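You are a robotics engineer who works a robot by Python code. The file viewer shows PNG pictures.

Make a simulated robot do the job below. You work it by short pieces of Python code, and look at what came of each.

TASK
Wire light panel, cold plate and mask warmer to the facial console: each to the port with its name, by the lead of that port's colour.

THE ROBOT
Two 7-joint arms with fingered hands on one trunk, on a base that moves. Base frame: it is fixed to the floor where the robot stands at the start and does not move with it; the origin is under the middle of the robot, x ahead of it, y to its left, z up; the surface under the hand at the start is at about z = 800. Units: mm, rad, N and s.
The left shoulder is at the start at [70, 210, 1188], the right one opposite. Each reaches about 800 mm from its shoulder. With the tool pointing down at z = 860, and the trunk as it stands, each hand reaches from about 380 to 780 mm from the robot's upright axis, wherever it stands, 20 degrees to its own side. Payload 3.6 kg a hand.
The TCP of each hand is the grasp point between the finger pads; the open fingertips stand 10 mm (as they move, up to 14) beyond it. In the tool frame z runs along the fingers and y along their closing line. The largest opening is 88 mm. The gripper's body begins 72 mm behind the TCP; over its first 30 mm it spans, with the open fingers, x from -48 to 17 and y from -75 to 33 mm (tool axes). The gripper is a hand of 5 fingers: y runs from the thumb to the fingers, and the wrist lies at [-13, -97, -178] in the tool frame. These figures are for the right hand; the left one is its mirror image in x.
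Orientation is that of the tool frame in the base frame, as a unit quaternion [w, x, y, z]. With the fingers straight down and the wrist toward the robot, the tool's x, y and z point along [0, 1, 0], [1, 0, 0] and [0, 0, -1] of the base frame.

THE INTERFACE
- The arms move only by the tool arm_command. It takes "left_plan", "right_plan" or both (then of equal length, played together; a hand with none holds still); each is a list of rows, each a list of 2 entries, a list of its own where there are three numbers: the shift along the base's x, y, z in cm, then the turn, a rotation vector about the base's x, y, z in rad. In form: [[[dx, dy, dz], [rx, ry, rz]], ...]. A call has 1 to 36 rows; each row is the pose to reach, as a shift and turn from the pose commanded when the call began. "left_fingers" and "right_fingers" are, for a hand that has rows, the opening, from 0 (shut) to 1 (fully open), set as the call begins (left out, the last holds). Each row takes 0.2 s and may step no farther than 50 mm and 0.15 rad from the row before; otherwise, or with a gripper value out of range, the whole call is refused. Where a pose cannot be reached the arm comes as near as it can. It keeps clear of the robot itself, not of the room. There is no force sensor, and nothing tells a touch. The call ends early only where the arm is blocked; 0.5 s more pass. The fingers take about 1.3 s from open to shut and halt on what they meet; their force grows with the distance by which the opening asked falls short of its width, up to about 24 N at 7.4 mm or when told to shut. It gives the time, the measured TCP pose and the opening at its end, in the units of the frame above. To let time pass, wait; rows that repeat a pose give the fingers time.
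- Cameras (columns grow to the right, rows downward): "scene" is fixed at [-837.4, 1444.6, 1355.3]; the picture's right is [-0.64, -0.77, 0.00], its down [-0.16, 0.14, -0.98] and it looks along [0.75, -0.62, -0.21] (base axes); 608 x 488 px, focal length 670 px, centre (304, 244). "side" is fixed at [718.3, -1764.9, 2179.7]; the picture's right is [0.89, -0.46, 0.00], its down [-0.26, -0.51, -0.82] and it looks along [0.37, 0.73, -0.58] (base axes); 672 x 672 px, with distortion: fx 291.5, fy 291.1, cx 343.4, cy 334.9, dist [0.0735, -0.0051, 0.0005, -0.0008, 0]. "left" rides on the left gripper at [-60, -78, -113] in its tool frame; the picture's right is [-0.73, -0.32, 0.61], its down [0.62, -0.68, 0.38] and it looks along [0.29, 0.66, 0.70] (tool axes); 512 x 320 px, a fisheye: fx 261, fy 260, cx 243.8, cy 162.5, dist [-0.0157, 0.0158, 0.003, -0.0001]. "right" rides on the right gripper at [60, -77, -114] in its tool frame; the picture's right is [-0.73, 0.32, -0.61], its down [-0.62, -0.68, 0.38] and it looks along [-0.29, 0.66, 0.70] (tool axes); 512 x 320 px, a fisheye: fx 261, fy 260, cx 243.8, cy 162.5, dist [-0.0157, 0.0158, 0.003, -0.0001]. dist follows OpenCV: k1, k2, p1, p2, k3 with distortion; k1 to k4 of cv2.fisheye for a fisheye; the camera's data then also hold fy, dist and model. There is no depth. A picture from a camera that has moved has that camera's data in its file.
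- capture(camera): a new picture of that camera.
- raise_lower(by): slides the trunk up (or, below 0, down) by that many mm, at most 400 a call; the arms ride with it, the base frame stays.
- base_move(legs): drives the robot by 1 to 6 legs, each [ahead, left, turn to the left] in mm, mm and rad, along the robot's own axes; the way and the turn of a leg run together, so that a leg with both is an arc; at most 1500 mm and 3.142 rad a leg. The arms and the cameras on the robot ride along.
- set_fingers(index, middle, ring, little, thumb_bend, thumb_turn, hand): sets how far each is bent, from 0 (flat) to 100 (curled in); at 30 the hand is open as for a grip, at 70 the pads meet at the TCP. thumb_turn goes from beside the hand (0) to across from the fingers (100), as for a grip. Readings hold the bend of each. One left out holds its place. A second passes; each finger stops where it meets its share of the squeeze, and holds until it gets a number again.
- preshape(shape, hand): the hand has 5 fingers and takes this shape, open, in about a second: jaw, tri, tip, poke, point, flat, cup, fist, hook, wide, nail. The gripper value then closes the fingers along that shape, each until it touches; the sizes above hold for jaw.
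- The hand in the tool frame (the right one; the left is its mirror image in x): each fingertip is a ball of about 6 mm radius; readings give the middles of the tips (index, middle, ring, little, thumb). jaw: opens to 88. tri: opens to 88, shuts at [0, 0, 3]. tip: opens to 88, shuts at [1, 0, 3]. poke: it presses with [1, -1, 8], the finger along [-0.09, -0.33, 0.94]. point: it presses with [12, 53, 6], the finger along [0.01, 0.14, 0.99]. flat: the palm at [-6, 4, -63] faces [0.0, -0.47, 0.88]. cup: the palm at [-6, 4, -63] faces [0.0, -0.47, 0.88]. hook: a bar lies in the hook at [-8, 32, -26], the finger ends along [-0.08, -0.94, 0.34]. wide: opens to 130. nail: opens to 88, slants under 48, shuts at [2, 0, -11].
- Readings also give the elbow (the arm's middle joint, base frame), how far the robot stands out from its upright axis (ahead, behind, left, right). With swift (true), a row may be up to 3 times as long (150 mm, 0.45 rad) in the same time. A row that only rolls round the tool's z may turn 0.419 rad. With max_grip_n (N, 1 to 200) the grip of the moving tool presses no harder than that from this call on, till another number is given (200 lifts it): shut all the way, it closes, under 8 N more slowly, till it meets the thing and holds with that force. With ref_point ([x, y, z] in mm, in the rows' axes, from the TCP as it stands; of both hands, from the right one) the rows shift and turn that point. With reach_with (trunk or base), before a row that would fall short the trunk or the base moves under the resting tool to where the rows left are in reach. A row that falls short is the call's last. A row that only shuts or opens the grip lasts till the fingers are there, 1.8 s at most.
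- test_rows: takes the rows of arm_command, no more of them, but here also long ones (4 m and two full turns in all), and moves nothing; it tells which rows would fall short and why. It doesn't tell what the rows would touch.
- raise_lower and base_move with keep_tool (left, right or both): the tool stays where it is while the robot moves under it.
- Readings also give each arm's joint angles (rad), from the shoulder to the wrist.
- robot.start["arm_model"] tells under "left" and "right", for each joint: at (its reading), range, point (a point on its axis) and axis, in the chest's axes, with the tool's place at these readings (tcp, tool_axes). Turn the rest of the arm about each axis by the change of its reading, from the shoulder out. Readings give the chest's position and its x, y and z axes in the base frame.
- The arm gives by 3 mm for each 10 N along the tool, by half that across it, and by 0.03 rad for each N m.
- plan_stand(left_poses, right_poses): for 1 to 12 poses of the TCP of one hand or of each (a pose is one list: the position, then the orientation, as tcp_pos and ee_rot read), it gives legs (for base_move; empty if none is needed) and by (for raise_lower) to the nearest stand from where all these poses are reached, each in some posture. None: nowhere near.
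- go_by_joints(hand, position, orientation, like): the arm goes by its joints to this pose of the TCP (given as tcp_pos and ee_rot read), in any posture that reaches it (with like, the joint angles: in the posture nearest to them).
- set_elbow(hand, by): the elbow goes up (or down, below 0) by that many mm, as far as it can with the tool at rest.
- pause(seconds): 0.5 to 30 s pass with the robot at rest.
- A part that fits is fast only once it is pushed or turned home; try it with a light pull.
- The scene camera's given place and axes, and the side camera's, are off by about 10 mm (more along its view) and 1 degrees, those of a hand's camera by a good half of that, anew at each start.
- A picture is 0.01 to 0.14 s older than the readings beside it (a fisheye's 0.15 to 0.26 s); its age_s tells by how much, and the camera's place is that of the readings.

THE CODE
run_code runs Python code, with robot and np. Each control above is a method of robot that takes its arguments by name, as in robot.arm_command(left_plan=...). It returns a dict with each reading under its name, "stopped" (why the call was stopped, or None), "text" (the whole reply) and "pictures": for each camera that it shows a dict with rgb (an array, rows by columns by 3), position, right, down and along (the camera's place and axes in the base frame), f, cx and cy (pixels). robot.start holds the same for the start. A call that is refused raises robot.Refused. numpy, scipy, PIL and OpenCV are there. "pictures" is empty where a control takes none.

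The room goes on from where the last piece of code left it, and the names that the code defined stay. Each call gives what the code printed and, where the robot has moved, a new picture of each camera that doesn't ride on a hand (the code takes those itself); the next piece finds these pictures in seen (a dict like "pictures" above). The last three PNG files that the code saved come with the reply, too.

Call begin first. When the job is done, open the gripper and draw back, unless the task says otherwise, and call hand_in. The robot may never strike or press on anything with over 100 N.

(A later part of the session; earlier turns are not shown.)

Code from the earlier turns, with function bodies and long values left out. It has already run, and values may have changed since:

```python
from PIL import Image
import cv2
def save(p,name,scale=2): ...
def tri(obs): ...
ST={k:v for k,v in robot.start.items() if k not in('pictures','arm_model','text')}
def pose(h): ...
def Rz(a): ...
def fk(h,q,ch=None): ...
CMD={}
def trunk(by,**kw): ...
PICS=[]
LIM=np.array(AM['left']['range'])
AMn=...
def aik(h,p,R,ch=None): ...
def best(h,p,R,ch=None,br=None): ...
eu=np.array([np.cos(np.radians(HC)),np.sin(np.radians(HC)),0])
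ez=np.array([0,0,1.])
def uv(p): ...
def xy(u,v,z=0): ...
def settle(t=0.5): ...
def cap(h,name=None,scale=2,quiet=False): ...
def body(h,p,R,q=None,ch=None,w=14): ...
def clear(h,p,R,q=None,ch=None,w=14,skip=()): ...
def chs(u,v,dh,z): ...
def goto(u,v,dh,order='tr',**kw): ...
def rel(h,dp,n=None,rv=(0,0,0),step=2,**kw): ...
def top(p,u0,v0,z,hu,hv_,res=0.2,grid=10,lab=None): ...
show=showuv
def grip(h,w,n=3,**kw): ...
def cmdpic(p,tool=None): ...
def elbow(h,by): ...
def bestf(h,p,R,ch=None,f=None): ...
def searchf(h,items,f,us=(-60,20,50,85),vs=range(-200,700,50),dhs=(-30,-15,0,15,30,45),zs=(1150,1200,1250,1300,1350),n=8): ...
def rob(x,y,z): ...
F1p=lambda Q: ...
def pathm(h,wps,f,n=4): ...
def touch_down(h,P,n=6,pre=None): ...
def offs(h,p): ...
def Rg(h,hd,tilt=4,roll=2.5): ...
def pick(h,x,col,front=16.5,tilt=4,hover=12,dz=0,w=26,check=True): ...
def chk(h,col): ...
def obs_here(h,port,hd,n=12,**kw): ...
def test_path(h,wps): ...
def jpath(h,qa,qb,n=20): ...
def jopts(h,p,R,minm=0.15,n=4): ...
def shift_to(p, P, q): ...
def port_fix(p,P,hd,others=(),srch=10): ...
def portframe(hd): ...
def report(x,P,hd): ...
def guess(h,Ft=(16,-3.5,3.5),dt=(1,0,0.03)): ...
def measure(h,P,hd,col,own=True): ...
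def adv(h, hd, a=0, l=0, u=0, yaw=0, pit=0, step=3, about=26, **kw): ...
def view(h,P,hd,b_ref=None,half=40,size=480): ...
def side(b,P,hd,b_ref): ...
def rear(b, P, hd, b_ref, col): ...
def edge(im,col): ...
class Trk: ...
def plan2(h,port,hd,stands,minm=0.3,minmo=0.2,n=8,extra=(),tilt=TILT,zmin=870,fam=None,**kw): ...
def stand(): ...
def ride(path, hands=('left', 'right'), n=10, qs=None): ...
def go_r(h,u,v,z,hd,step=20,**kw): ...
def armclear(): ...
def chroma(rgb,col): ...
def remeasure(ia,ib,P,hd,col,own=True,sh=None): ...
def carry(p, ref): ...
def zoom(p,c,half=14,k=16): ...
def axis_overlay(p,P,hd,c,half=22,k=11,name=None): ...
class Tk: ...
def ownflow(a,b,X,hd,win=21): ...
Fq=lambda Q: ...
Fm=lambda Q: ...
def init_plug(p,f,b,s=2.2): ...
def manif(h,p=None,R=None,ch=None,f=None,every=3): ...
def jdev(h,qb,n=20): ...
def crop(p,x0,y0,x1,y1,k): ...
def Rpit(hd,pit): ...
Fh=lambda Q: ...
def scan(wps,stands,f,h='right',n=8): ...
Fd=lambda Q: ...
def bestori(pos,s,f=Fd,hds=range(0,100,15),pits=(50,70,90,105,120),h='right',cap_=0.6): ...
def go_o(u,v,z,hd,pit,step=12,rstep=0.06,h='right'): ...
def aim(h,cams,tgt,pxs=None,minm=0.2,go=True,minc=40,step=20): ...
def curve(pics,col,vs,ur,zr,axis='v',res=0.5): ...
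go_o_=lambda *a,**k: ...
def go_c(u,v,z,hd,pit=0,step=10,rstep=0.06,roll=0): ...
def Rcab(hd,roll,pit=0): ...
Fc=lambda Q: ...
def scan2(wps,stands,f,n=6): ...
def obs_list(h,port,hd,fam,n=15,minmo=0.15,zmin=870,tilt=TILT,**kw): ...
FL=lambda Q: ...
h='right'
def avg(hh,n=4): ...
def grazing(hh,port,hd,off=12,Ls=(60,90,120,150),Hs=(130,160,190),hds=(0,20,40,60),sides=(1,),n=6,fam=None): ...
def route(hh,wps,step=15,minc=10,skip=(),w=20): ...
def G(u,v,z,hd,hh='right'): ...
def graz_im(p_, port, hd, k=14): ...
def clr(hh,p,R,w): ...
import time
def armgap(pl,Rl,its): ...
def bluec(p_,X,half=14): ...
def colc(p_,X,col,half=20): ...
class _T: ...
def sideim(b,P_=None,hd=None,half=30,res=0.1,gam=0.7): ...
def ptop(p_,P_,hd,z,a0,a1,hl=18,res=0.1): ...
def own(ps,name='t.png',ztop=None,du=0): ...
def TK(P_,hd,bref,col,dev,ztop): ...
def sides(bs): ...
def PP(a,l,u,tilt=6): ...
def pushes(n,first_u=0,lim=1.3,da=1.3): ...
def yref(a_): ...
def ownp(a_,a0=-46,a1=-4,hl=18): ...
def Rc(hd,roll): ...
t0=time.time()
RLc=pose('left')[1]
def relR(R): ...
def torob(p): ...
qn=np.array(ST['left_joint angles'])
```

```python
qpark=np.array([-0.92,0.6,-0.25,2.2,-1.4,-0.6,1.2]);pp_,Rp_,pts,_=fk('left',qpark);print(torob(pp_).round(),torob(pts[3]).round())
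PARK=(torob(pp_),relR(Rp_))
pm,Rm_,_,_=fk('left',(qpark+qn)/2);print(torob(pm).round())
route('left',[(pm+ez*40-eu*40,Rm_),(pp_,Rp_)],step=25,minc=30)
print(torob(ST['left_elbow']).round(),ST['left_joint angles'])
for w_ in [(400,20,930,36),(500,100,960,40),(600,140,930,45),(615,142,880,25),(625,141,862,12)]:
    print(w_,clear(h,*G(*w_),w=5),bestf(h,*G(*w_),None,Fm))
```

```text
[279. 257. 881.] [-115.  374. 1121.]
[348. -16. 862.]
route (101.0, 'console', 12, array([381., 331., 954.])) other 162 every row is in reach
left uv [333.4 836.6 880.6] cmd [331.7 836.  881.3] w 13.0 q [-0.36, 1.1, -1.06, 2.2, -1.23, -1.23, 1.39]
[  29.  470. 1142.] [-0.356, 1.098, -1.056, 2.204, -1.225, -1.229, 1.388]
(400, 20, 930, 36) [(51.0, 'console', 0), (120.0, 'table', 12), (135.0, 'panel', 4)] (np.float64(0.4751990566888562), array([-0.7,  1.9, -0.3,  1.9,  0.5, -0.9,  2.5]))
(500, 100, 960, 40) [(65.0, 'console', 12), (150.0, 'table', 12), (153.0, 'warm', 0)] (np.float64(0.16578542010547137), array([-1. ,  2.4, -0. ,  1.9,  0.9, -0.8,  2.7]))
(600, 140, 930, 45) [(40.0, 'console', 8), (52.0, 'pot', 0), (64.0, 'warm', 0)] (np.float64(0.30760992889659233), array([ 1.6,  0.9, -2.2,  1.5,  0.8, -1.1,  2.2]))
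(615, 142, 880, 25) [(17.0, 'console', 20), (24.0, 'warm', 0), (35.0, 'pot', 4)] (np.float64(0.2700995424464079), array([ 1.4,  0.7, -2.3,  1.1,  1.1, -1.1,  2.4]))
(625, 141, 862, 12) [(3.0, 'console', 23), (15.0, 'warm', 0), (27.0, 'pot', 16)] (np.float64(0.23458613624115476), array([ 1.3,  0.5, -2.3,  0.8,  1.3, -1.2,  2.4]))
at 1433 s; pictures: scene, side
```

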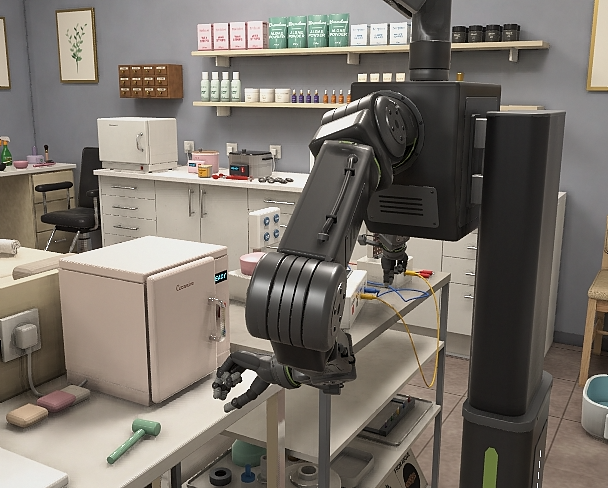

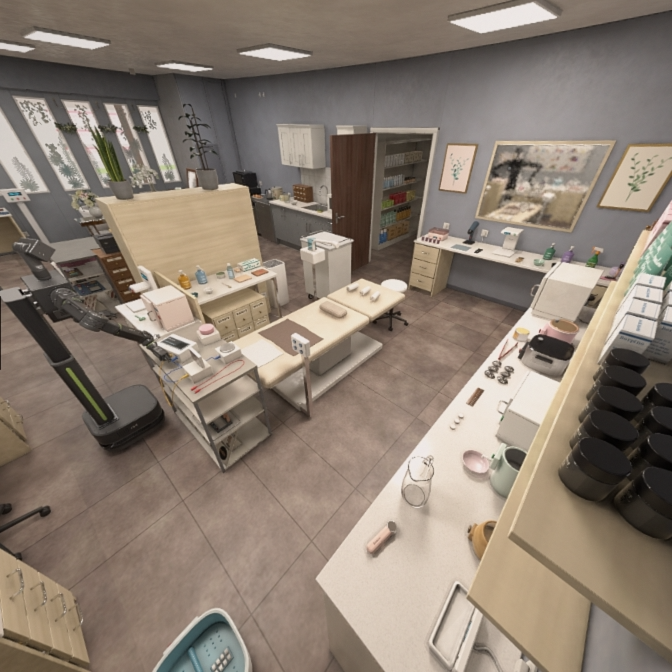

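```python
elbow('left',-45);print(torob(ST['left_elbow']).round())
for th,c in ((150,(742,-308)),(170,(732,-320)),(190,(715,-330))):
    print(th);r1=searchf(h,[(xy(*c,810),Rg(h,th)),(xy(c[0]-40,c[1],950),Rg(h,th))],Fm,us=(20,55,70),vs=range(-600,100,75),dhs=(-15,0,15,30),zs=(1150,1200,1260,1320),n=5)
```

```text
None {}
left uv [333.6 836.6 880.8] cmd [331.7 836.  881.3] w 13.0 q [-0.97, 0.04, 0.08, 2.2, -1.06, -0.03, 0.56]
 elbow [-109.9  801.7 1098.9]
[-163.  225. 1099.]
150
(0.85, (20, -225, 30, 1260), [0.85, 0.87], [0.9, 0.9, -1.4, 0.9, 1.9, -0.4, -0.5])
(0.83, (20, -300, 30, 1260), [0.83, 0.84], [0.8, 0.7, -1.1, 0.9, 1.4, -0.5, -0.2])
(0.78, (20, -150, 30, 1260), [0.78, 0.85], [0.7, 0.9, -0.9, 0.8, 1.9, -0.6, -0.8])
(0.74, (20, -225, 30, 1200), [0.95, 0.74], [1.0, 1.0, -1.4, 1.1, 1.7, -0.5, -0.2])
(0.72, (20, -150, 30, 1200), [0.9, 0.72], [0.9, 1.1, -1.3, 1.1, 1.9, -0.5, -0.6])
170
(0.72, (20, -375, 30, 1200), [0.82, 0.72], [1.1, 0.7, -1.5, 0.9, 2.0, -0.6, -0.7])
(0.69, (20, -225, 30, 1200), [0.7, 0.69], [1.0, 1.0, -1.4, 0.9, 2.2, -0.7, -1.0])
(0.69, (20, -300, 30, 1200), [0.79, 0.69], [1.1, 0.9, -1.5, 0.9, 2.1, -0.6, -0.8])
(0.69, (20, -375, 30, 1150), [0.83, 0.69], [1.3, 0.8, -1.7, 1.0, 2.0, -0.6, -0.5])
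(0.69, (20, -450, 30, 1150), [0.8, 0.69], [1.3, 0.6, -1.7, 0.8, 2.0, -0.6, -0.5])
190
(0.57, (20, -450, 30, 1150), [0.57, 0.62], [1.3, 0.5, -1.7, 0.7, 2.3, -0.8, -1.0])
(0.56, (20, -375, 30, 1150), [0.58, 0.56], [1.3, 0.8, -1.7, 0.9, 2.3, -0.8, -1.1])
(0.54, (20, -375, 30, 1200), [0.54, 0.62], [1.1, 0.7, -1.5, 0.7, 2.2, -0.9, -1.2])
(0.5, (20, -300, 30, 1200), [0.5, 0.55], [1.1, 0.8, -1.6, 0.8, 2.4, -0.9, -1.3])
(0.49, (20, -300, 30, 1150), [0.52, 0.49], [1.3, 0.9, -1.6, 0.9, 2.3, -0.9, -1.2])
at 1435 s; pictures: scene, side
```

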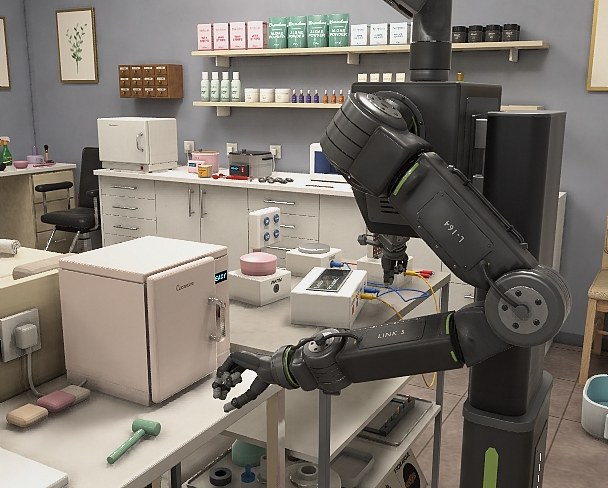

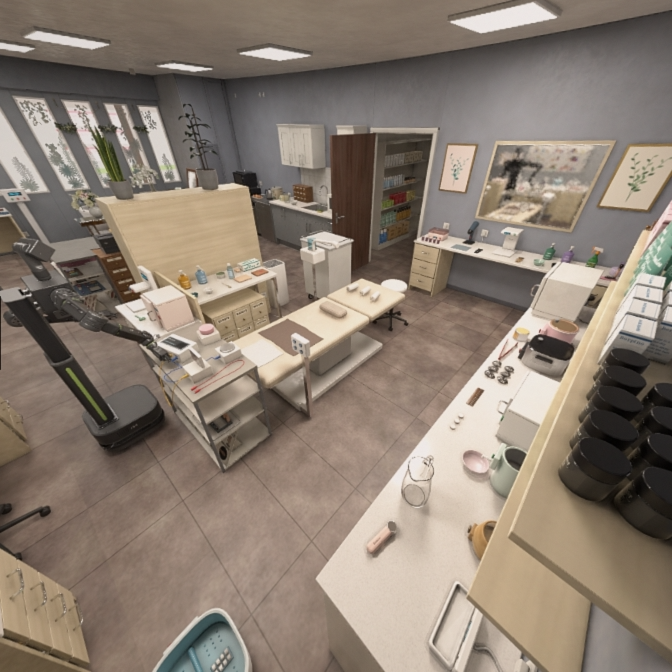

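```python
WP=[((732,-320,810,170),(20,-300,30,1210)),((690,-320,1000,165),(20,-300,30,1210)),((690,-320,1000,165),(20,-300,30,1400)),((620,-320,1200,150),(20,-300,30,1400)),((590,-310,1400,130),(20,-300,30,1400)),
((590,-310,1400,110),(20,-100,0,1400)),((590,200,1400,90),(20,600,0,1400)),((690,300,1400,60),(50,750,0,1400)),((690,300,1400,40),(50,850,0,1400)),((690,300,1250,45),(50,850,0,1400)),((560,320,1080,35),(50,850,0,1400)),((450,335,930,28),(50,850,0,1400)),((450,335,930,28),(0,880,0,1400)),((350,345,825,20),(0,880,0,1400)),((350,345,825,20),(0,880,-15,1400))]
for w_,s_ in WP:
    out=[]
    for roll in (0,15,30,45,60,75):
        m,q=bestf(h,xy(*w_[:3]),Rcab(w_[3],roll),chs(*s_),Fm);out.append('%5.2f'%m)
    r_=[0,15,30,45,60,75][int(np.argmax([float(o) for o in out]))];m,q=bestf(h,xy(*w_[:3]),Rcab(w_[3],r_),chs(*s_),Fm)
    print(w_,s_,' '.join(out),r_,None if q is None else q.round(1).tolist())
```

```text
(732, -320, 810, 170) (20, -300, 30, 1210)  0.84  0.88  0.77  0.59 -1.00 -1.00 15 [0.7, 0.9, -1.0, 1.0, 2.0, -0.5, -1.0]
(690, -320, 1000, 165) (20, -300, 30, 1210)  0.62  0.81  0.76  0.77  0.12 -1.00 15 [1.5, 1.3, -1.7, 1.7, 1.6, -0.5, -0.0]
(690, -320, 1000, 165) (20, -300, 30, 1400)  0.95  1.15  0.99  0.67  0.21 -1.00 15 [0.7, 1.1, -1.2, 1.4, 1.6, -0.3, -0.5]
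(620, -320, 1200, 150) (20, -300, 30, 1400)  0.51  0.38  0.31  0.32 -1.00 -1.00 0 [1.8, 1.3, -1.9, 2.0, 1.2, -0.9, 0.7]
(590, -310, 1400, 130) (20, -300, 30, 1400)  0.15  0.19  0.14  0.01 -1.00 -1.00 15 [2.7, 1.1, -2.4, 2.2, 1.2, -1.2, 1.2]
(590, -310, 1400, 110) (20, -100, 0, 1400)  0.31  0.36  0.38  0.27  0.22  0.26 30 [2.4, 0.9, -2.2, 2.1, 0.8, -1.0, 1.5]
(590, 200, 1400, 90) (20, 600, 0, 1400)  0.18  0.26  0.29  0.31  0.36 -1.00 60 [0.4, 0.9, -0.0, 2.2, -0.1, -1.0, 0.9]
(690, 300, 1400, 60) (50, 750, 0, 1400)  0.14  0.18  0.14  0.04 -1.00 -1.00 15 [2.3, 0.8, -2.4, 1.3, 1.3, -1.2, 1.4]
(690, 300, 1400, 40) (50, 850, 0, 1400) -1.00  0.12  0.10  0.00 -1.00 -1.00 15 [2.1, 0.6, -2.4, 0.8, 1.3, -1.3, 1.3]
(690, 300, 1250, 45) (50, 850, 0, 1400)  0.27  0.24  0.19  0.06 -1.00 -1.00 0 [1.9, 0.7, -2.2, 0.7, 1.5, -1.1, 1.2]
(560, 320, 1080, 35) (50, 850, 0, 1400)  0.25  0.12 -1.00 -1.00 -1.00 -1.00 0 [1.7, 1.1, -2.3, 1.4, 1.0, -1.2, 1.9]
(450, 335, 930, 28) (50, 850, 0, 1400)  0.32  0.15 -1.00 -1.00 -1.00 -1.00 0 [1.2, 1.2, -2.1, 1.5, 0.7, -1.1, 2.4]
(450, 335, 930, 28) (0, 880, 0, 1400)  0.41  0.23  0.07 -1.00 -1.00 -1.00 0 [1.2, 1.0, -2.0, 1.2, 0.8, -1.0, 2.2]
(350, 345, 825, 20) (0, 880, 0, 1400)  0.48  0.26  0.12 -1.00 -1.00 -1.00 0 [0.8, 1.0, -1.9, 1.2, 0.7, -0.9, 2.5]
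(350, 345, 825, 20) (0, 880, -15, 1400)  0.48  0.29  0.19 -1.00 -1.00 -1.00 0 [1.0, 0.6, -2.1, 0.9, 0.8, -0.9, 2.4]
at 1435 s; pictures: none, as the robot has not moved
```

```python
def simpath(hh,q0,wps,n=8,verbose=True,bias=0.15):
    # wps: (u,v,z,hd,roll,pit, su,sv,sdh,sz); follows the nearest solution with a mild pull away from the limits
    q=np.array(q0,float);worst=9;out=[]
    for a,b in zip(wps[:-1],wps[1:]):
        wm=9;wc=(999,);jump=0
        for t in np.linspace(0,1,n+1)[1:]:
            w=np.array(a,float)*(1-t)+np.array(b,float)*t;p=xy(*w[:3]);R=Rcab(w[3],w[4],w[5]);ch=chs(*w[6:])
            Q,M_,EL=aik(hh,p,R,ch)
            if not len(Q):wm=-1;break
            d=np.linalg.norm(Q-q,axis=1);k=np.argmin(d**2+bias*np.clip(0.45-M_,0,None)**2*10);jump=max(jump,d[k]);q=Q[k];wm=min(wm,M_[k])
            c=clear(hh,p,R,q,ch,skip=('table',))[0];wc=min(wc,c)
        if verbose:print(list(b),'m %.2f jump %.2f'%(wm,jump),q.round(1).tolist(),wc)
        worst=min(worst,wm if jump<0.8 else -1)
    return worst,q
S1=(20,-300,30)
q0=bestf(h,xy(732,-320,810),Rcab(170,0),chs(*S1,1210),Fm)[1];print(q0)
wps=[(732,-320,810,170,0,0,*S1,1210),(720,-320,1000,160,25,0,*S1,1210),(720,-320,1190,160,25,0,*S1,1400),(690,-315,1345,135,60,0,*S1,1400),
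(620,-310,1345,110,60,0,-40,-20,0,1400),(620,300,1345,110,60,0,-40,590,0,1400),(700,300,1345,90,55,0,0,700,0,1400),(700,300,1240,75,40,0,0,800,0,1400),(560,320,1090,60,20,0,0,800,0,1400),(450,335,940,45,5,0,0,800,0,1400),(350,345,825,35,0,0,0,800,0,1400)]
simpath(h,q0,wps);
```

```text
[ 1.2  0.9 -1.6  1.   2.  -0.5 -0.7]
[720, -320, 1000, 160, 25, 0, 20, -300, 30, 1210] m 0.53 jump 0.33 [1.7, 1.3, -2.0, 1.7, 1.4, -0.2, 0.2] (37.0, 'cold', 4)
[720, -320, 1190, 160, 25, 0, 20, -300, 30, 1400] m 0.53 jump 0.00 [1.7, 1.3, -2.0, 1.7, 1.4, -0.2, 0.2] (154.0, 'plate', 0)
[690, -315, 1345, 135, 60, 0, 20, -300, 30, 1400] m 0.35 jump 0.78 [1.5, 1.4, -1.7, 2.2, -0.4, -0.9, 1.9] (298.0, 'panel', 35)
[620, -310, 1345, 110, 60, 0, -40, -20, 0, 1400] m 0.36 jump 0.09 [1.5, 1.1, -1.6, 1.9, -0.4, -0.8, 1.8] (331.0, 'panel', 37)
[620, 300, 1345, 110, 60, 0, -40, 590, 0, 1400] m 0.60 jump 0.00 [1.5, 1.1, -1.6, 1.9, -0.4, -0.8, 1.8] (295.0, 'cabinet', 35)
[700, 300, 1345, 90, 55, 0, 0, 700, 0, 1400] m 0.49 jump 0.06 [1.5, 1.0, -1.5, 1.6, -0.1, -0.9, 1.6] (286.0, 'cabinet', 35)
[700, 300, 1240, 75, 40, 0, 0, 800, 0, 1400] m 0.48 jump 0.07 [1.3, 1.0, -1.4, 1.3, 0.1, -0.9, 1.6] (215.0, 'cabinet', 35)
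[560, 320, 1090, 60, 20, 0, 0, 800, 0, 1400] m 0.16 jump 0.11 [1.1, 1.1, -1.5, 1.6, 0.3, -1.3, 1.8] (110.0, 'cabinet', 35)
[450, 335, 940, 45, 5, 0, 0, 800, 0, 1400] m 0.13 jump 0.07 [0.8, 1.1, -1.5, 1.6, 0.4, -1.2, 2.1] (50.0, 'cabinet', 35)
[350, 345, 825, 35, 0, 0, 0, 800, 0, 1400] m 0.19 jump 0.07 [0.5, 1.0, -1.5, 1.4, 0.3, -1.1, 2.4] (58.0, 'console', 4)
at 1435 s; pictures: none, as the robot has not moved
```

```python
route(h,[G(380,10,960,50),G(450,120,1020,85),(rob(500,-310,1090),Rcab(112,15))],step=25)
ride([(20,577,0,1298),(20,-300,0,1298),(20,-300,30,1298),(20,-300,30,1215)])
```

```text
route (48.0, 'console', 0, array([383.,  17., 888.])) other 490 every row is in reach
right uv [ 557.1  269.7 1089.4] cmd [ 556.2  270.7 1090. ] w 20.0 q [1.22, 1.43, -1.42, 2.23, 0.6, -0.92, 1.15]
  to [20.0, 577.0, 0.0, 1298.0] left (122.0, 'ltable', 0, np.float64(0.0)) tcp [295. 834. 881.]
  to [20.0, 577.0, 0.0, 1298.0] right (193.0, 'console', 12, np.float64(0.5)) tcp [ 515.  267. 1091.]
  to [20.0, -300.0, 0.0, 1298.0] left (78.0, 'console', 8, np.float64(0.7)) tcp [295. -43. 881.]
  to [20.0, -300.0, 0.0, 1298.0] right (98.0, 'panel', 12, np.float64(0.5)) tcp [ 515. -610. 1091.]
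  to [20.0, -300.0, 30.0, 1298.0] left (79.0, 'table', 0, np.float64(0.0)) tcp [129.  60. 881.]
  to [20.0, -300.0, 30.0, 1298.0] right (144.0, 'panel', 12, np.float64(1.0)) tcp [ 604. -321. 1091.]
  to [20.0, -300.0, 30.0, 1215.0] left (176.0, 'table', 4, np.float64(1.0)) tcp [129.  60. 798.]
  to [20.0, -300.0, 30.0, 1215.0] right (100.0, 'panel', 16, np.float64(1.0)) tcp [ 604. -321. 1008.]
at 1441 s; pictures: scene, side
```

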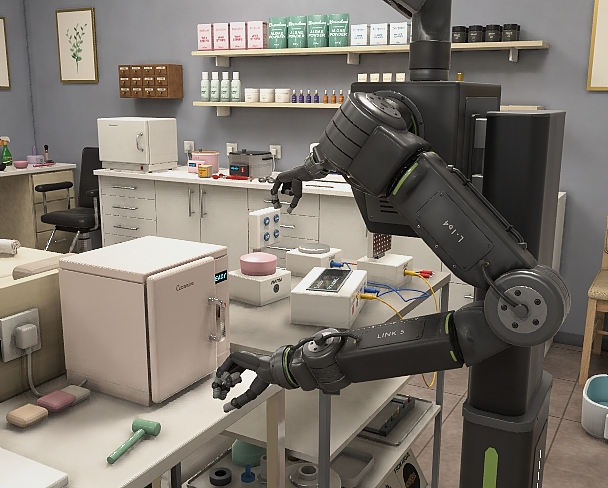

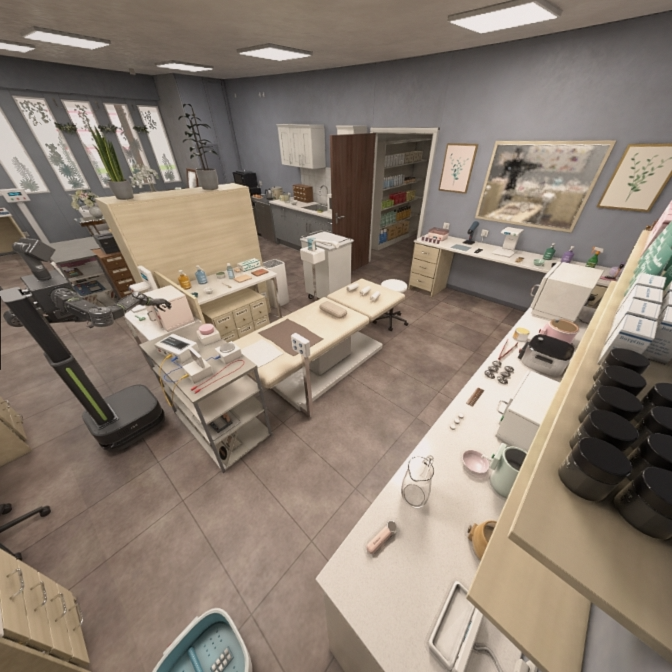

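```python
settle();pl_=cap(h);Image.fromarray(top(pl_,560,300,800,240,200,res=0.7,grid=20,lab=40)).save('t.png')
goto(-10,570,0);goto(-10,-300,0);goto(20,-300,30,order='rt');CMD.clear();print(stand());armclear()
settle();p=cap(h,'r.png',2)
```

```text
pic 742 right [ 300.4  472.2 1172.6]
base None [-216.3, 523.2, 0.375]
 at uv [ -9.5 566.1] dh -0.014082682594128926
base None [98.6, -279.7, 0.362]
 at uv [ -10.8 -296.4] dh -0.758927816264201
base None [128.5, -275.7, 0.892]
 at uv [  18.5 -303.6] dh 29.607835325669434
[  18.5 -303.6   29.6 1298.2]
  arm-arm 310 left [(194.0, 'table', 0), (270.0, 'console', 4)] right [(146.0, 'panel', 12), (214.0, 'plate', 0)]
pic 743 right [ 570.9 -121.3 1172.5]
at 1452 s; pictures: scene, side, t.png, r.png
```

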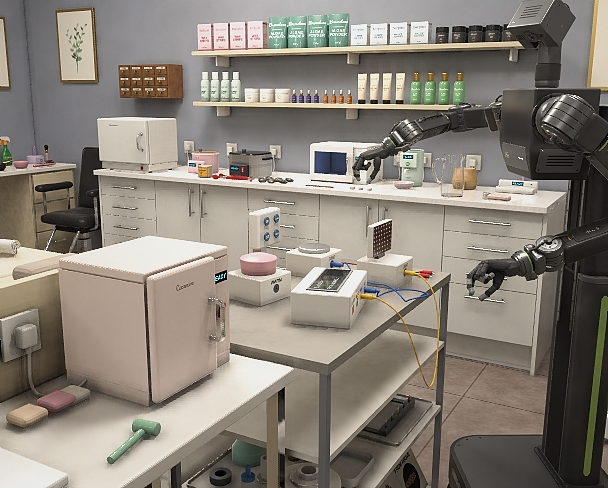

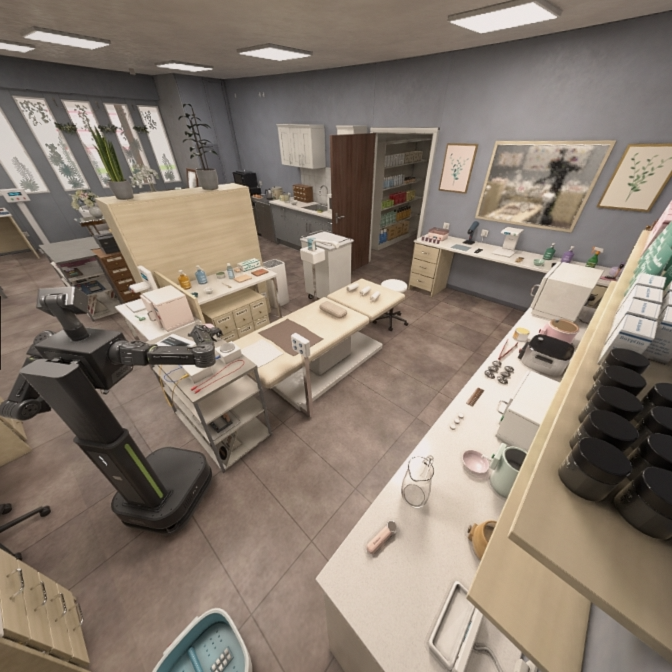

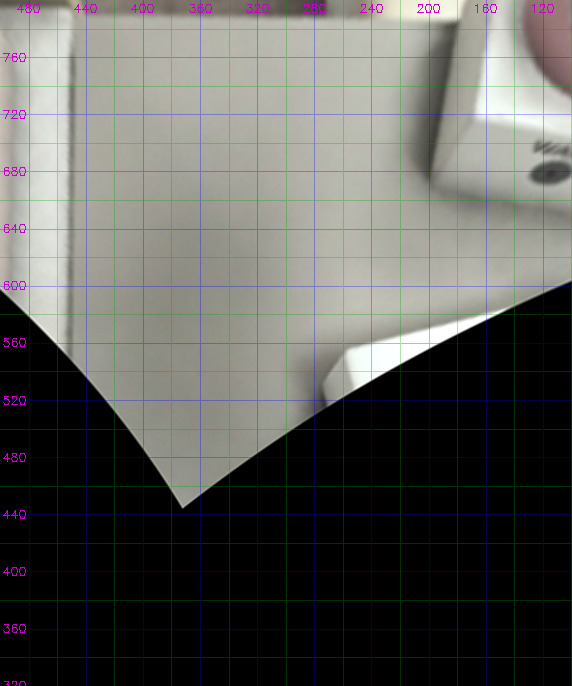

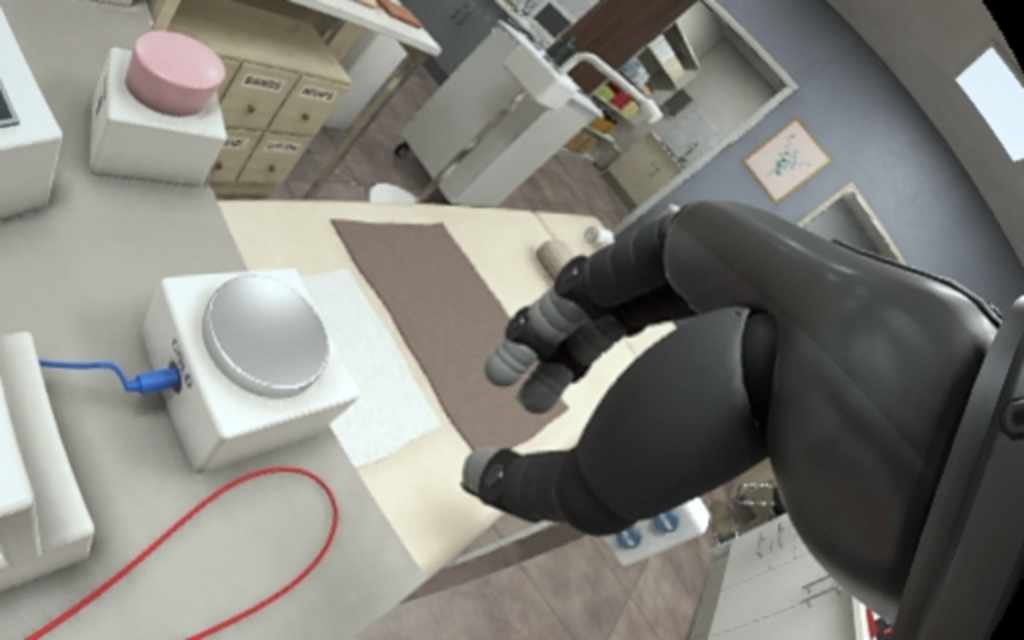

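```python
route(h,[(xy(680,-330,1090),Rcab(155,0))],step=20)
trunk(-85)
route(h,[G(715,-325,900,165)],step=15);settle();p=cap(h,'r.png',2)
Image.fromarray(top(p,690,-310,802,90,100,res=0.25,grid=10,lab=20)).save('t.png');armclear()
```

```text
route (151.0, 'panel', 12, array([ 616., -322., 1090.])) other 502 every row is in reach
right uv [ 680.8 -328.5 1089. ] cmd [ 680. -330. 1090.] w 20.0 q [1.35, 1.24, -1.39, 1.72, 1.32, -0.92, 0.3]
trunk None [131.6, -272.3, 1215.1]
route (62.0, 'cold', 0, array([ 715., -325.,  900.])) other 590 every row is in reach
right uv [ 714.  -327.   896.8] cmd [ 715. -325.  900.] w 20.0 q [1.12, 1.09, -1.38, 1.33, 1.68, -0.66, -0.31]
pic 744 right [ 710.8 -109.6 1004.4]
  arm-arm 310 left [(170.0, 'table', 4), (269.0, 'console', 4)] right [(65.0, 'cold', 0), (75.0, 'plate', 4)]
at 1458 s; pictures: scene, side, r.png, t.png
```

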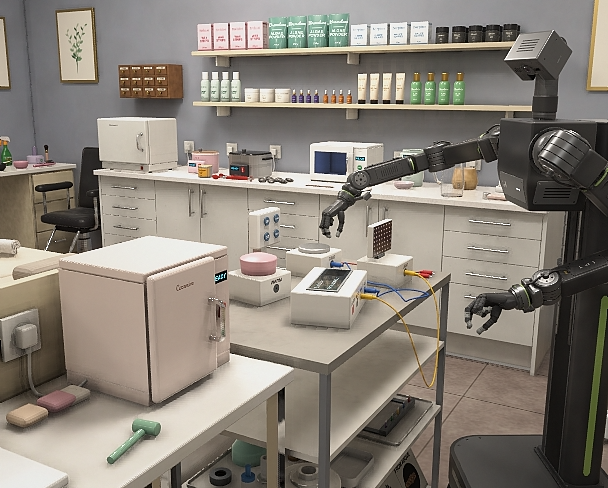

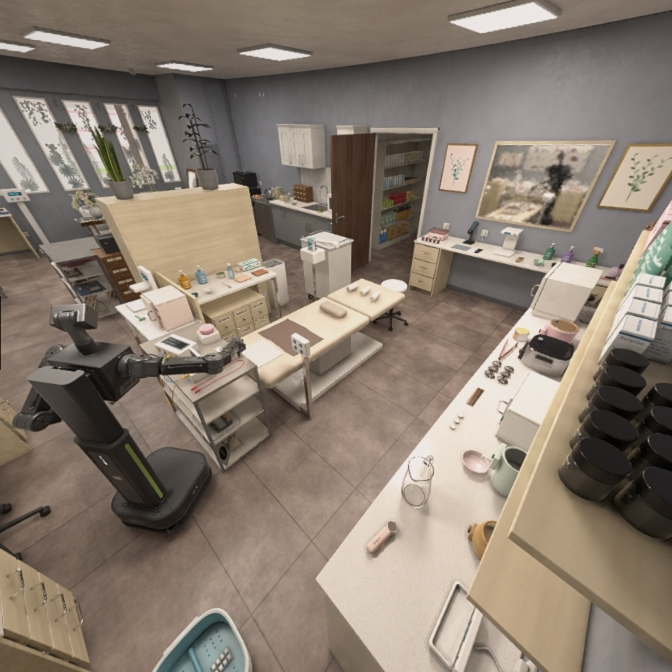

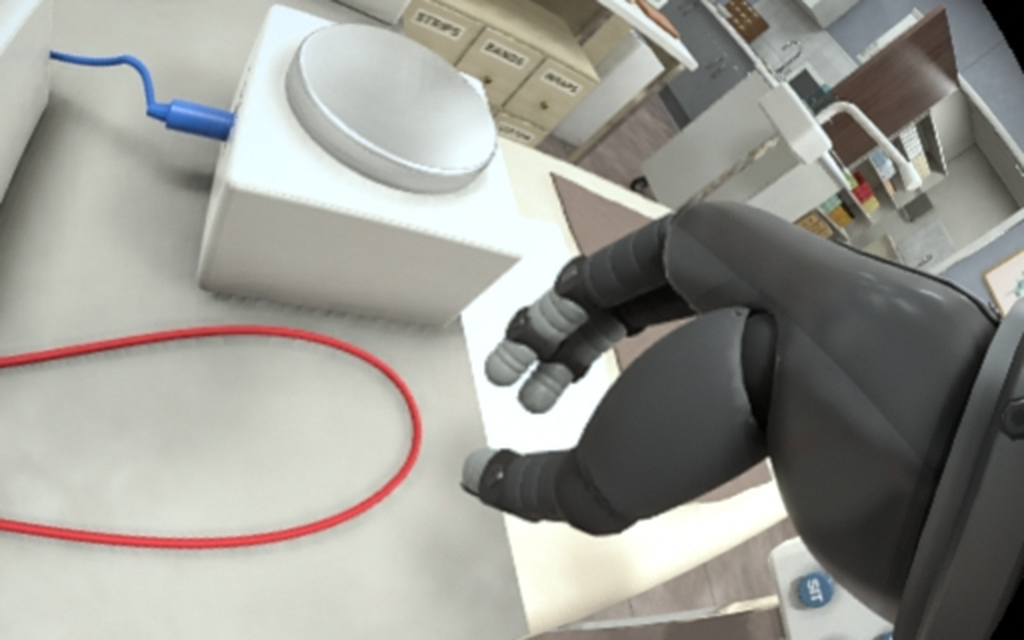

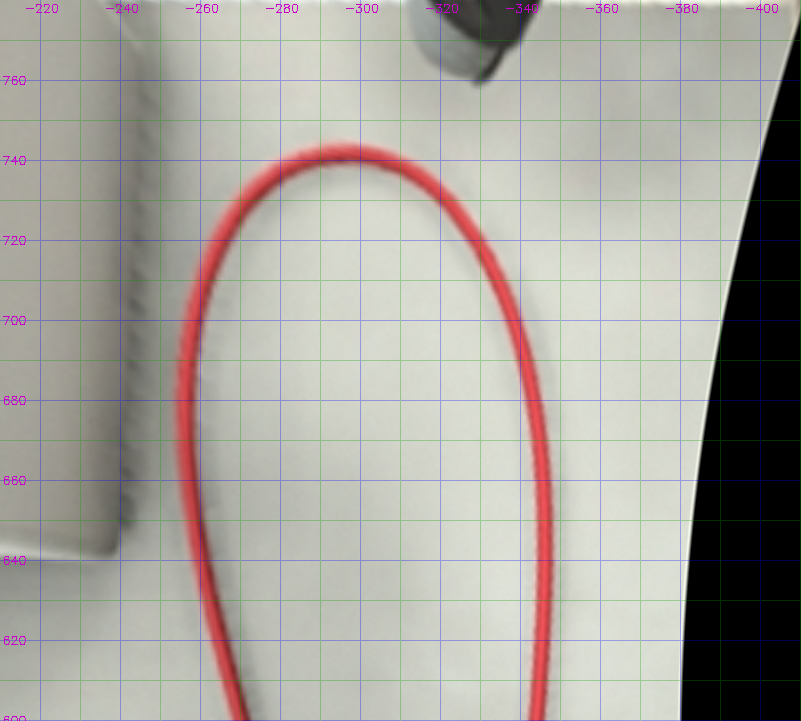

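```python
grip(h,16)
print(clear(h,*G(740,-291,810,136),w=16,skip=('table',)),bestf(h,*G(740,-291,810,136),None,Fm))
route(h,[G(738,-296,850,136)],step=10,minc=5);settle();p=cap(h,quiet=True)
route(h,[G(740,-292,822,136)],step=6,minc=4);settle();p=cap(h,'r.png',2)
Image.fromarray(top(cmdpic(p),735,-295,802,35,50,res=0.125,grid=5,lab=10)).save('t.png');print(uv(p['tool'][0]))
```

```text
grip 16.8 [63.0, 62.0, 95.0, 96.0, 63.0, 100.0] [7.9, 14.3, 3.3] [-7.3, 13.8, 2.5] [-0.1, -15.1, 3.0]
[(16.0, 'cold', 4), (38.0, 'plate', 4), (97.0, 'light', 35)] (np.float64(0.9140190283468121), array([ 1.1,  0.9, -1.6,  1.2,  0.9, -0.5,  0.8]))
route (22.0, 'cold', 4, array([ 738., -296.,  850.])) other 560 every row is in reach
right uv [ 736.7 -296.8  847.8] cmd [ 738. -296.  850.] w 16.8 q [1.1, 0.94, -1.48, 1.31, 0.94, -0.61, 0.77]
route (11.0, 'table', 12, array([ 740., -292.,  822.])) other 555 every row is in reach
right uv [ 739.2 -292.6  820.9] cmd [ 740. -292.  822.] w 16.8 q [1.06, 0.89, -1.48, 1.21, 0.93, -0.56, 0.76]
pic 746 right [700.6 -25.  926. ]
[ 739.1 -292.3  820.8]
at 1464 s; pictures: scene, side, r.png, t.png
```

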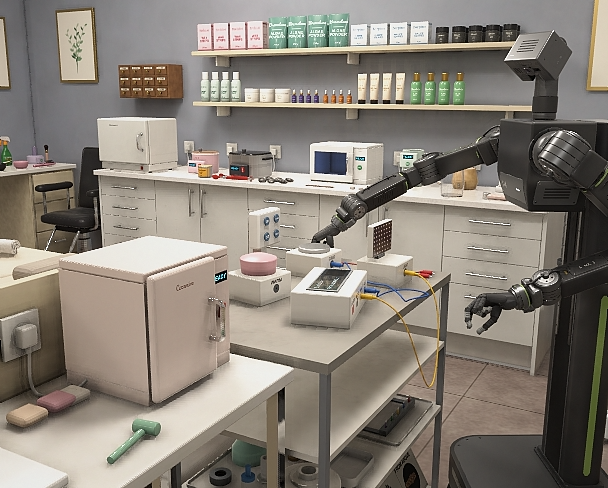

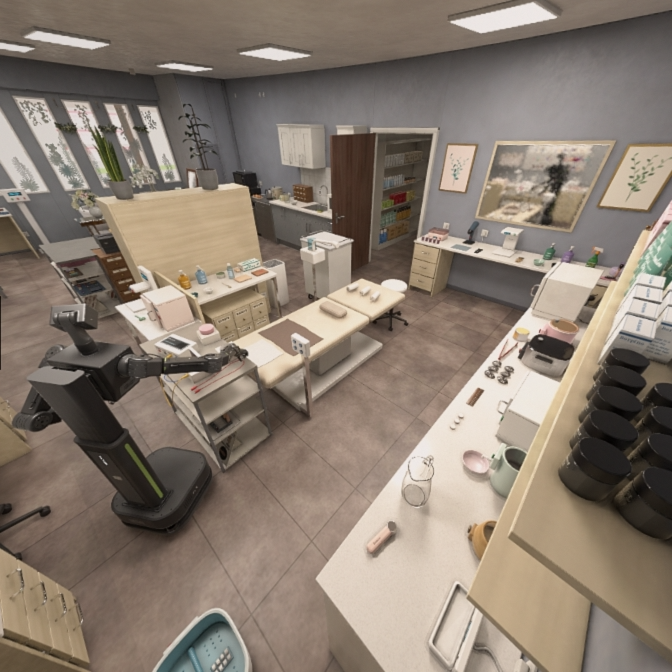

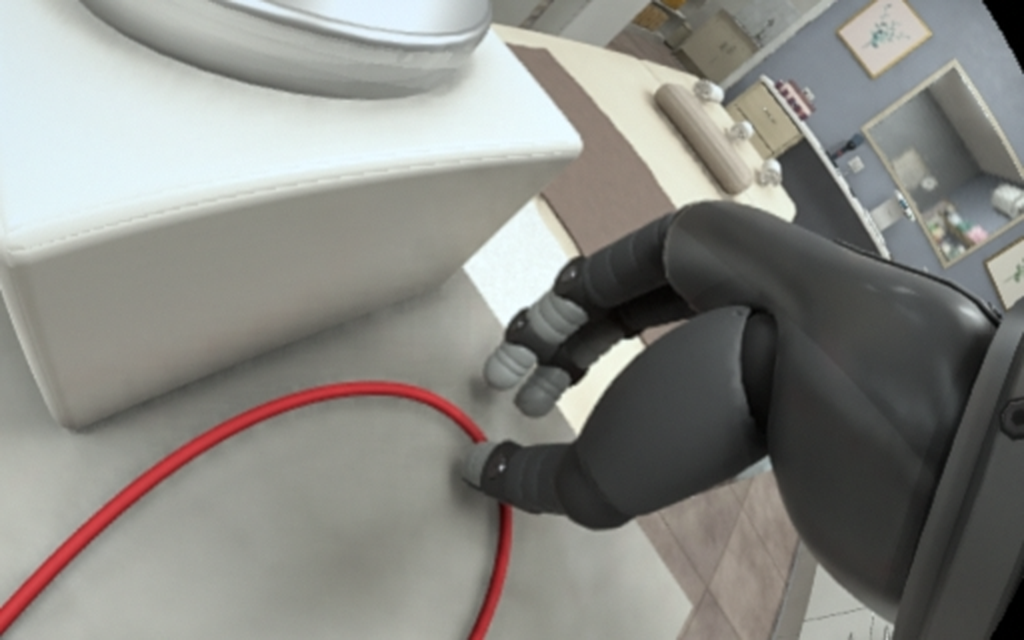

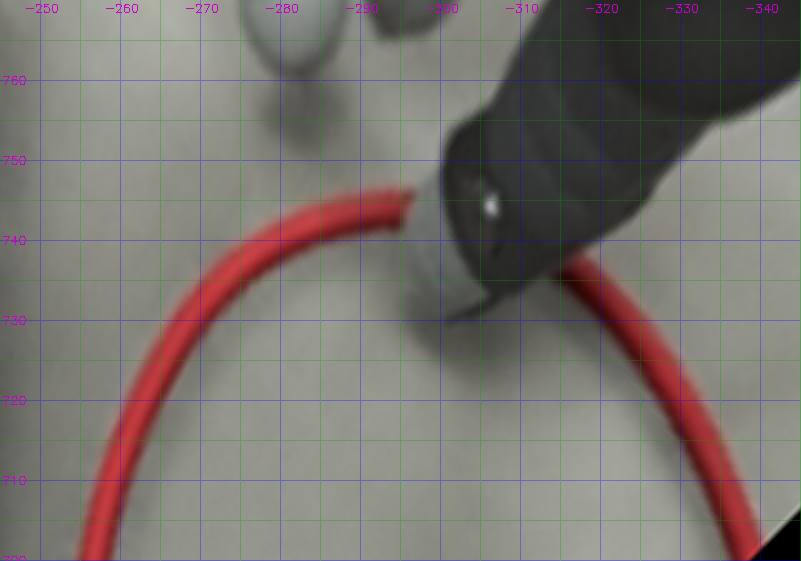

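```python
route(h,[G(742,-290,813,136)],step=3,minc=3,skip=('table',));settle()
touch_down(h,xy(737,-275,802),n=4)
grip(h,0,n=8,max_grip_n=12);settle();p1_=cap(h)
rel(h,ez*15,step=3);settle();p2_=cap(h);print(ST['right_fingertips'],ST['right_bend'])
Image.fromarray(np.hstack([cv2.resize(p_['rgb'][130:290,170:350],None,fx=4,fy=4,interpolation=cv2.INTER_CUBIC) for p_ in (p1_,p2_)])).save('t.png');save(p2_,'r.png',2)
```

```text
route (15.0, 'cold', 4, array([ 742., -290.,  813.])) other 554 every row is in reach
right uv [ 742.1 -290.4  811.8] cmd [ 742. -290.  813.] w 16.8 q [1.05, 0.86, -1.48, 1.17, 0.93, -0.54, 0.75]
 cmd z 812.0 read 811.6 moved 0.38 (0.1, -0.61)
grip 0.3 [73.0, 71.0, 100.0, 100.0, 70.0, 100.0] [6.7, -4.2, 1.0] [-7.3, 2.4, 4.6] [-1.2, 0.8, 2.2]
pic 749 right [698.1 -23.9 918.6]
pic 750 right [698.7 -24.3 931.4]
[[6.8, -1.1, 3.3], [-6.9, 1.5, 3.2], [-21.0, -5.3, -49.3], [-31.6, -6.4, -54.5], [-0.7, 1.9, 1.1]] [71.0, 71.0, 97.0, 98.0, 70.0, 100.0]
at 1471 s; pictures: scene, side, t.png, r.png
```

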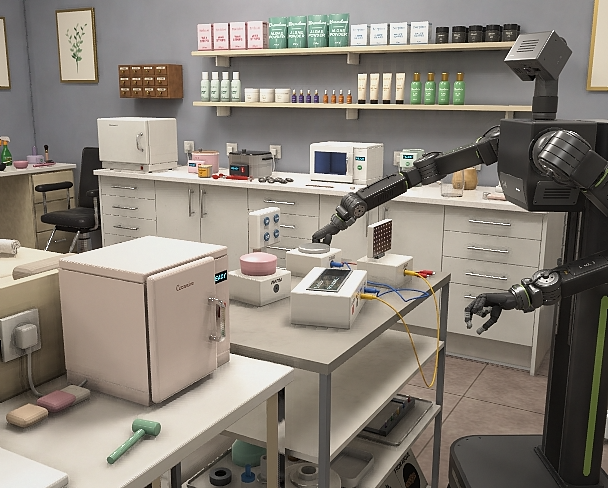

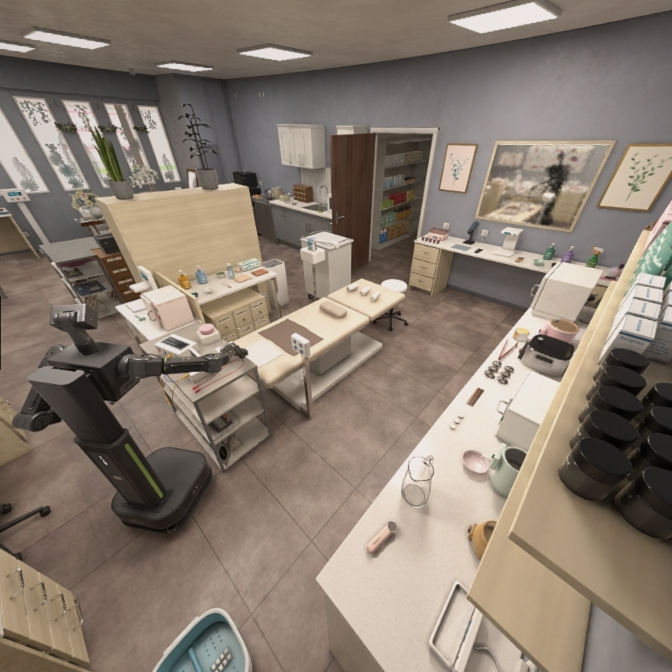

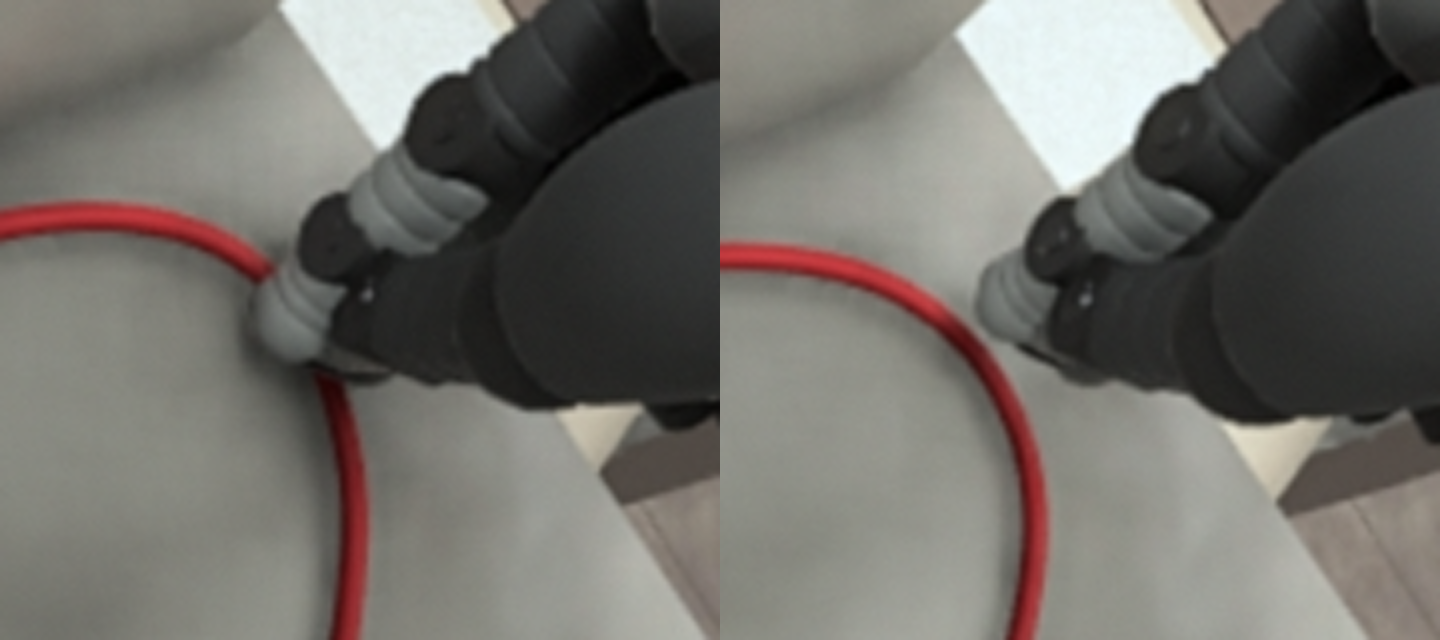

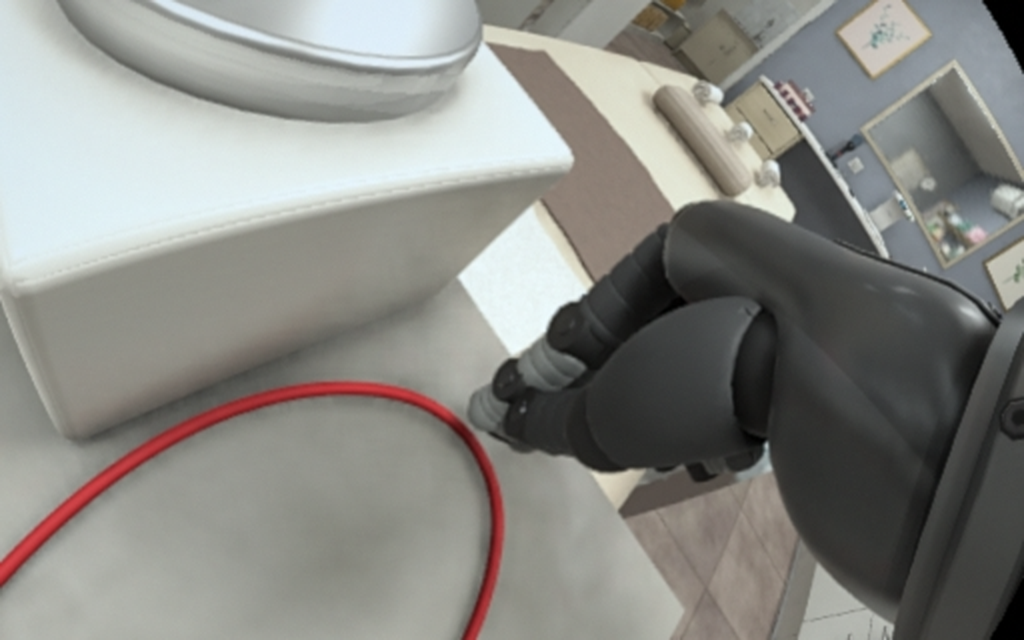

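```python
X,e=tri([(PICS[743],333/2,220/2),(PICS[744],552/2,173/2)]);print(uv(X),e)
for z in (1215,1180,1150,1120):
    print(z,[round(float(bestf(h,xy(*w_[:3]),Rg(h,w_[3]),chs(18.5,-303.6,29.6,z),Fm)[0]),2) for w_ in [(740,-295,810,125),(817,-295,810,125),(817,-295,795,125)]],[round(float(bestf(h,xy(*w_[:3]),Rg(h,w_[3]),chs(30,-303.6,25,z),Fm)[0]),2) for w_ in [(817,-295,795,125)]])
print(test_path(h,[G(740,-295,810,125),G(817,-295,810,125),G(817,-295,795,125)]))
Image.fromarray(top(PICS[750],775,-295,800,45,60,res=0.15,grid=5,lab=10)).save('t.png')
```

```text
[1132.4  129.2  646.1] [0.9 0.9]
1215 [0.8, -1.0, -1.0] [-1.0]
1180 [0.76, 0.61, 0.53] [0.46]
1150 [0.73, 0.74, 0.68] [0.63]
1120 [0.69, 0.77, 0.78] [0.74]
every row is in reach
at 1474 s; pictures: scene, side, t.png
```

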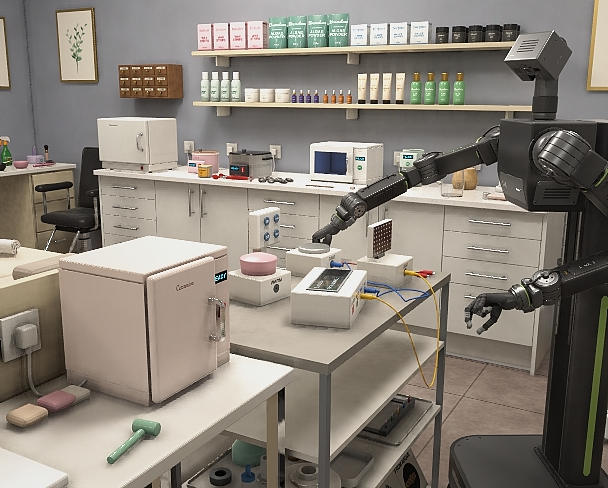

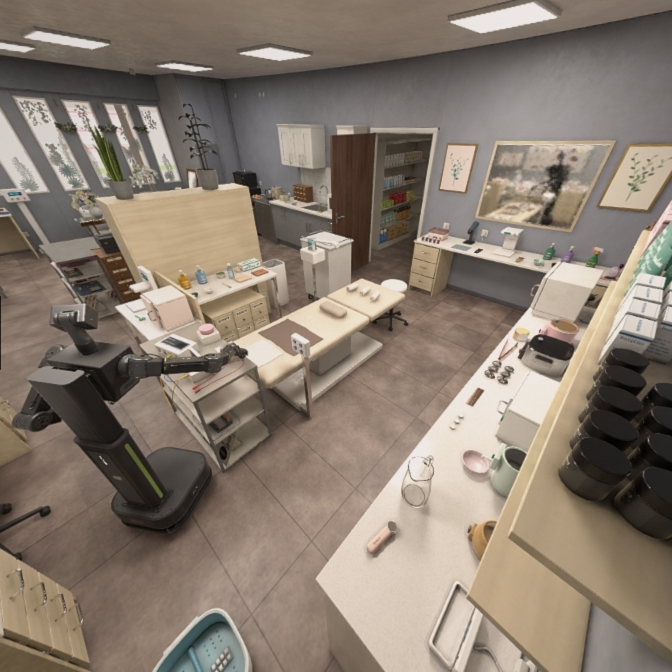

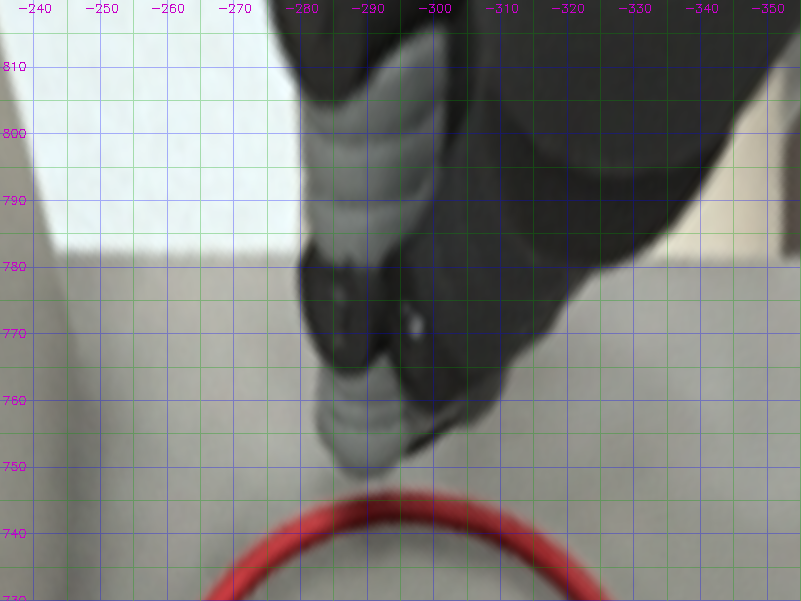

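```python
grip(h,18)
trunk(-60,keep_tool='right');show(h);armclear()
route(h,[G(743,-296,826,122)],step=5,minc=4)
route(h,[G(743,-296,812,122)],step=3,minc=3,skip=('table',));settle()
touch_down(h,xy(737,-277,802),n=1);touch_down(h,xy(737,-277,802),n=1);touch_down(h,xy(737,-277,802),n=1)
p0_=cap(h)
rel(h,eu*25,step=3);settle();p1_=cap(h);show(h)
Image.fromarray(np.hstack([cv2.resize(p_['rgb'][130:310,150:350],None,fx=3.6,fy=3.6,interpolation=cv2.INTER_CUBIC) for p_ in (p0_,p1_)])).save('t.png')
```

```text
grip 17.7 [62.0, 62.0, 95.0, 97.0, 62.0, 100.0] [7.0, 14.6, 3.3] [-6.3, 14.7, 3.0] [-0.4, -16.3, 1.4]
trunk None [131.6, -271.9, 1156.5]
right uv [ 741.2 -290.7  824.4] cmd None w 17.7 q [1.18, 0.97, -1.49, 1.36, 0.99, -0.68, 0.75]
  arm-arm 310 left [(169.0, 'table', 4), (269.0, 'console', 4)] right [(14.0, 'table', 12), (16.0, 'cold', 4)]
route (14.0, 'table', 12, array([ 742., -293.,  825.])) other 566 every row is in reach
right uv [ 742.3 -297.3  827.5] cmd [ 743. -296.  826.] w 17.7 q [1.15, 0.95, -1.44, 1.4, 0.78, -0.85, 1.12]
route (28.0, 'cold', 4, array([ 743., -296.,  812.])) other 563 every row is in reach
right uv [ 741.6 -296.2  811.8] cmd [ 743. -296.  812.] w 17.7 q [1.13, 0.94, -1.45, 1.38, 0.75, -0.82, 1.13]
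 cmd z 811.0 read 811.6 moved 1.27 (2.71, 1.24)
 cmd z 810.0 read 811.7 moved -0.15 (-0.21, 0.0)
 cmd z 809.0 read 809.4 moved 0.69 (-0.24, -1.56)
pic 757 right [700.   -6.  917.1]
pic 758 right [723.9   3.1 918.4]
right uv [ 765.4 -297.8  811. ] cmd [ 768. -296.  809.] w 15.9 q [1.14, 0.88, -1.44, 1.23, 0.83, -0.77, 1.02]
at 1488 s; pictures: scene, side, t.png
```

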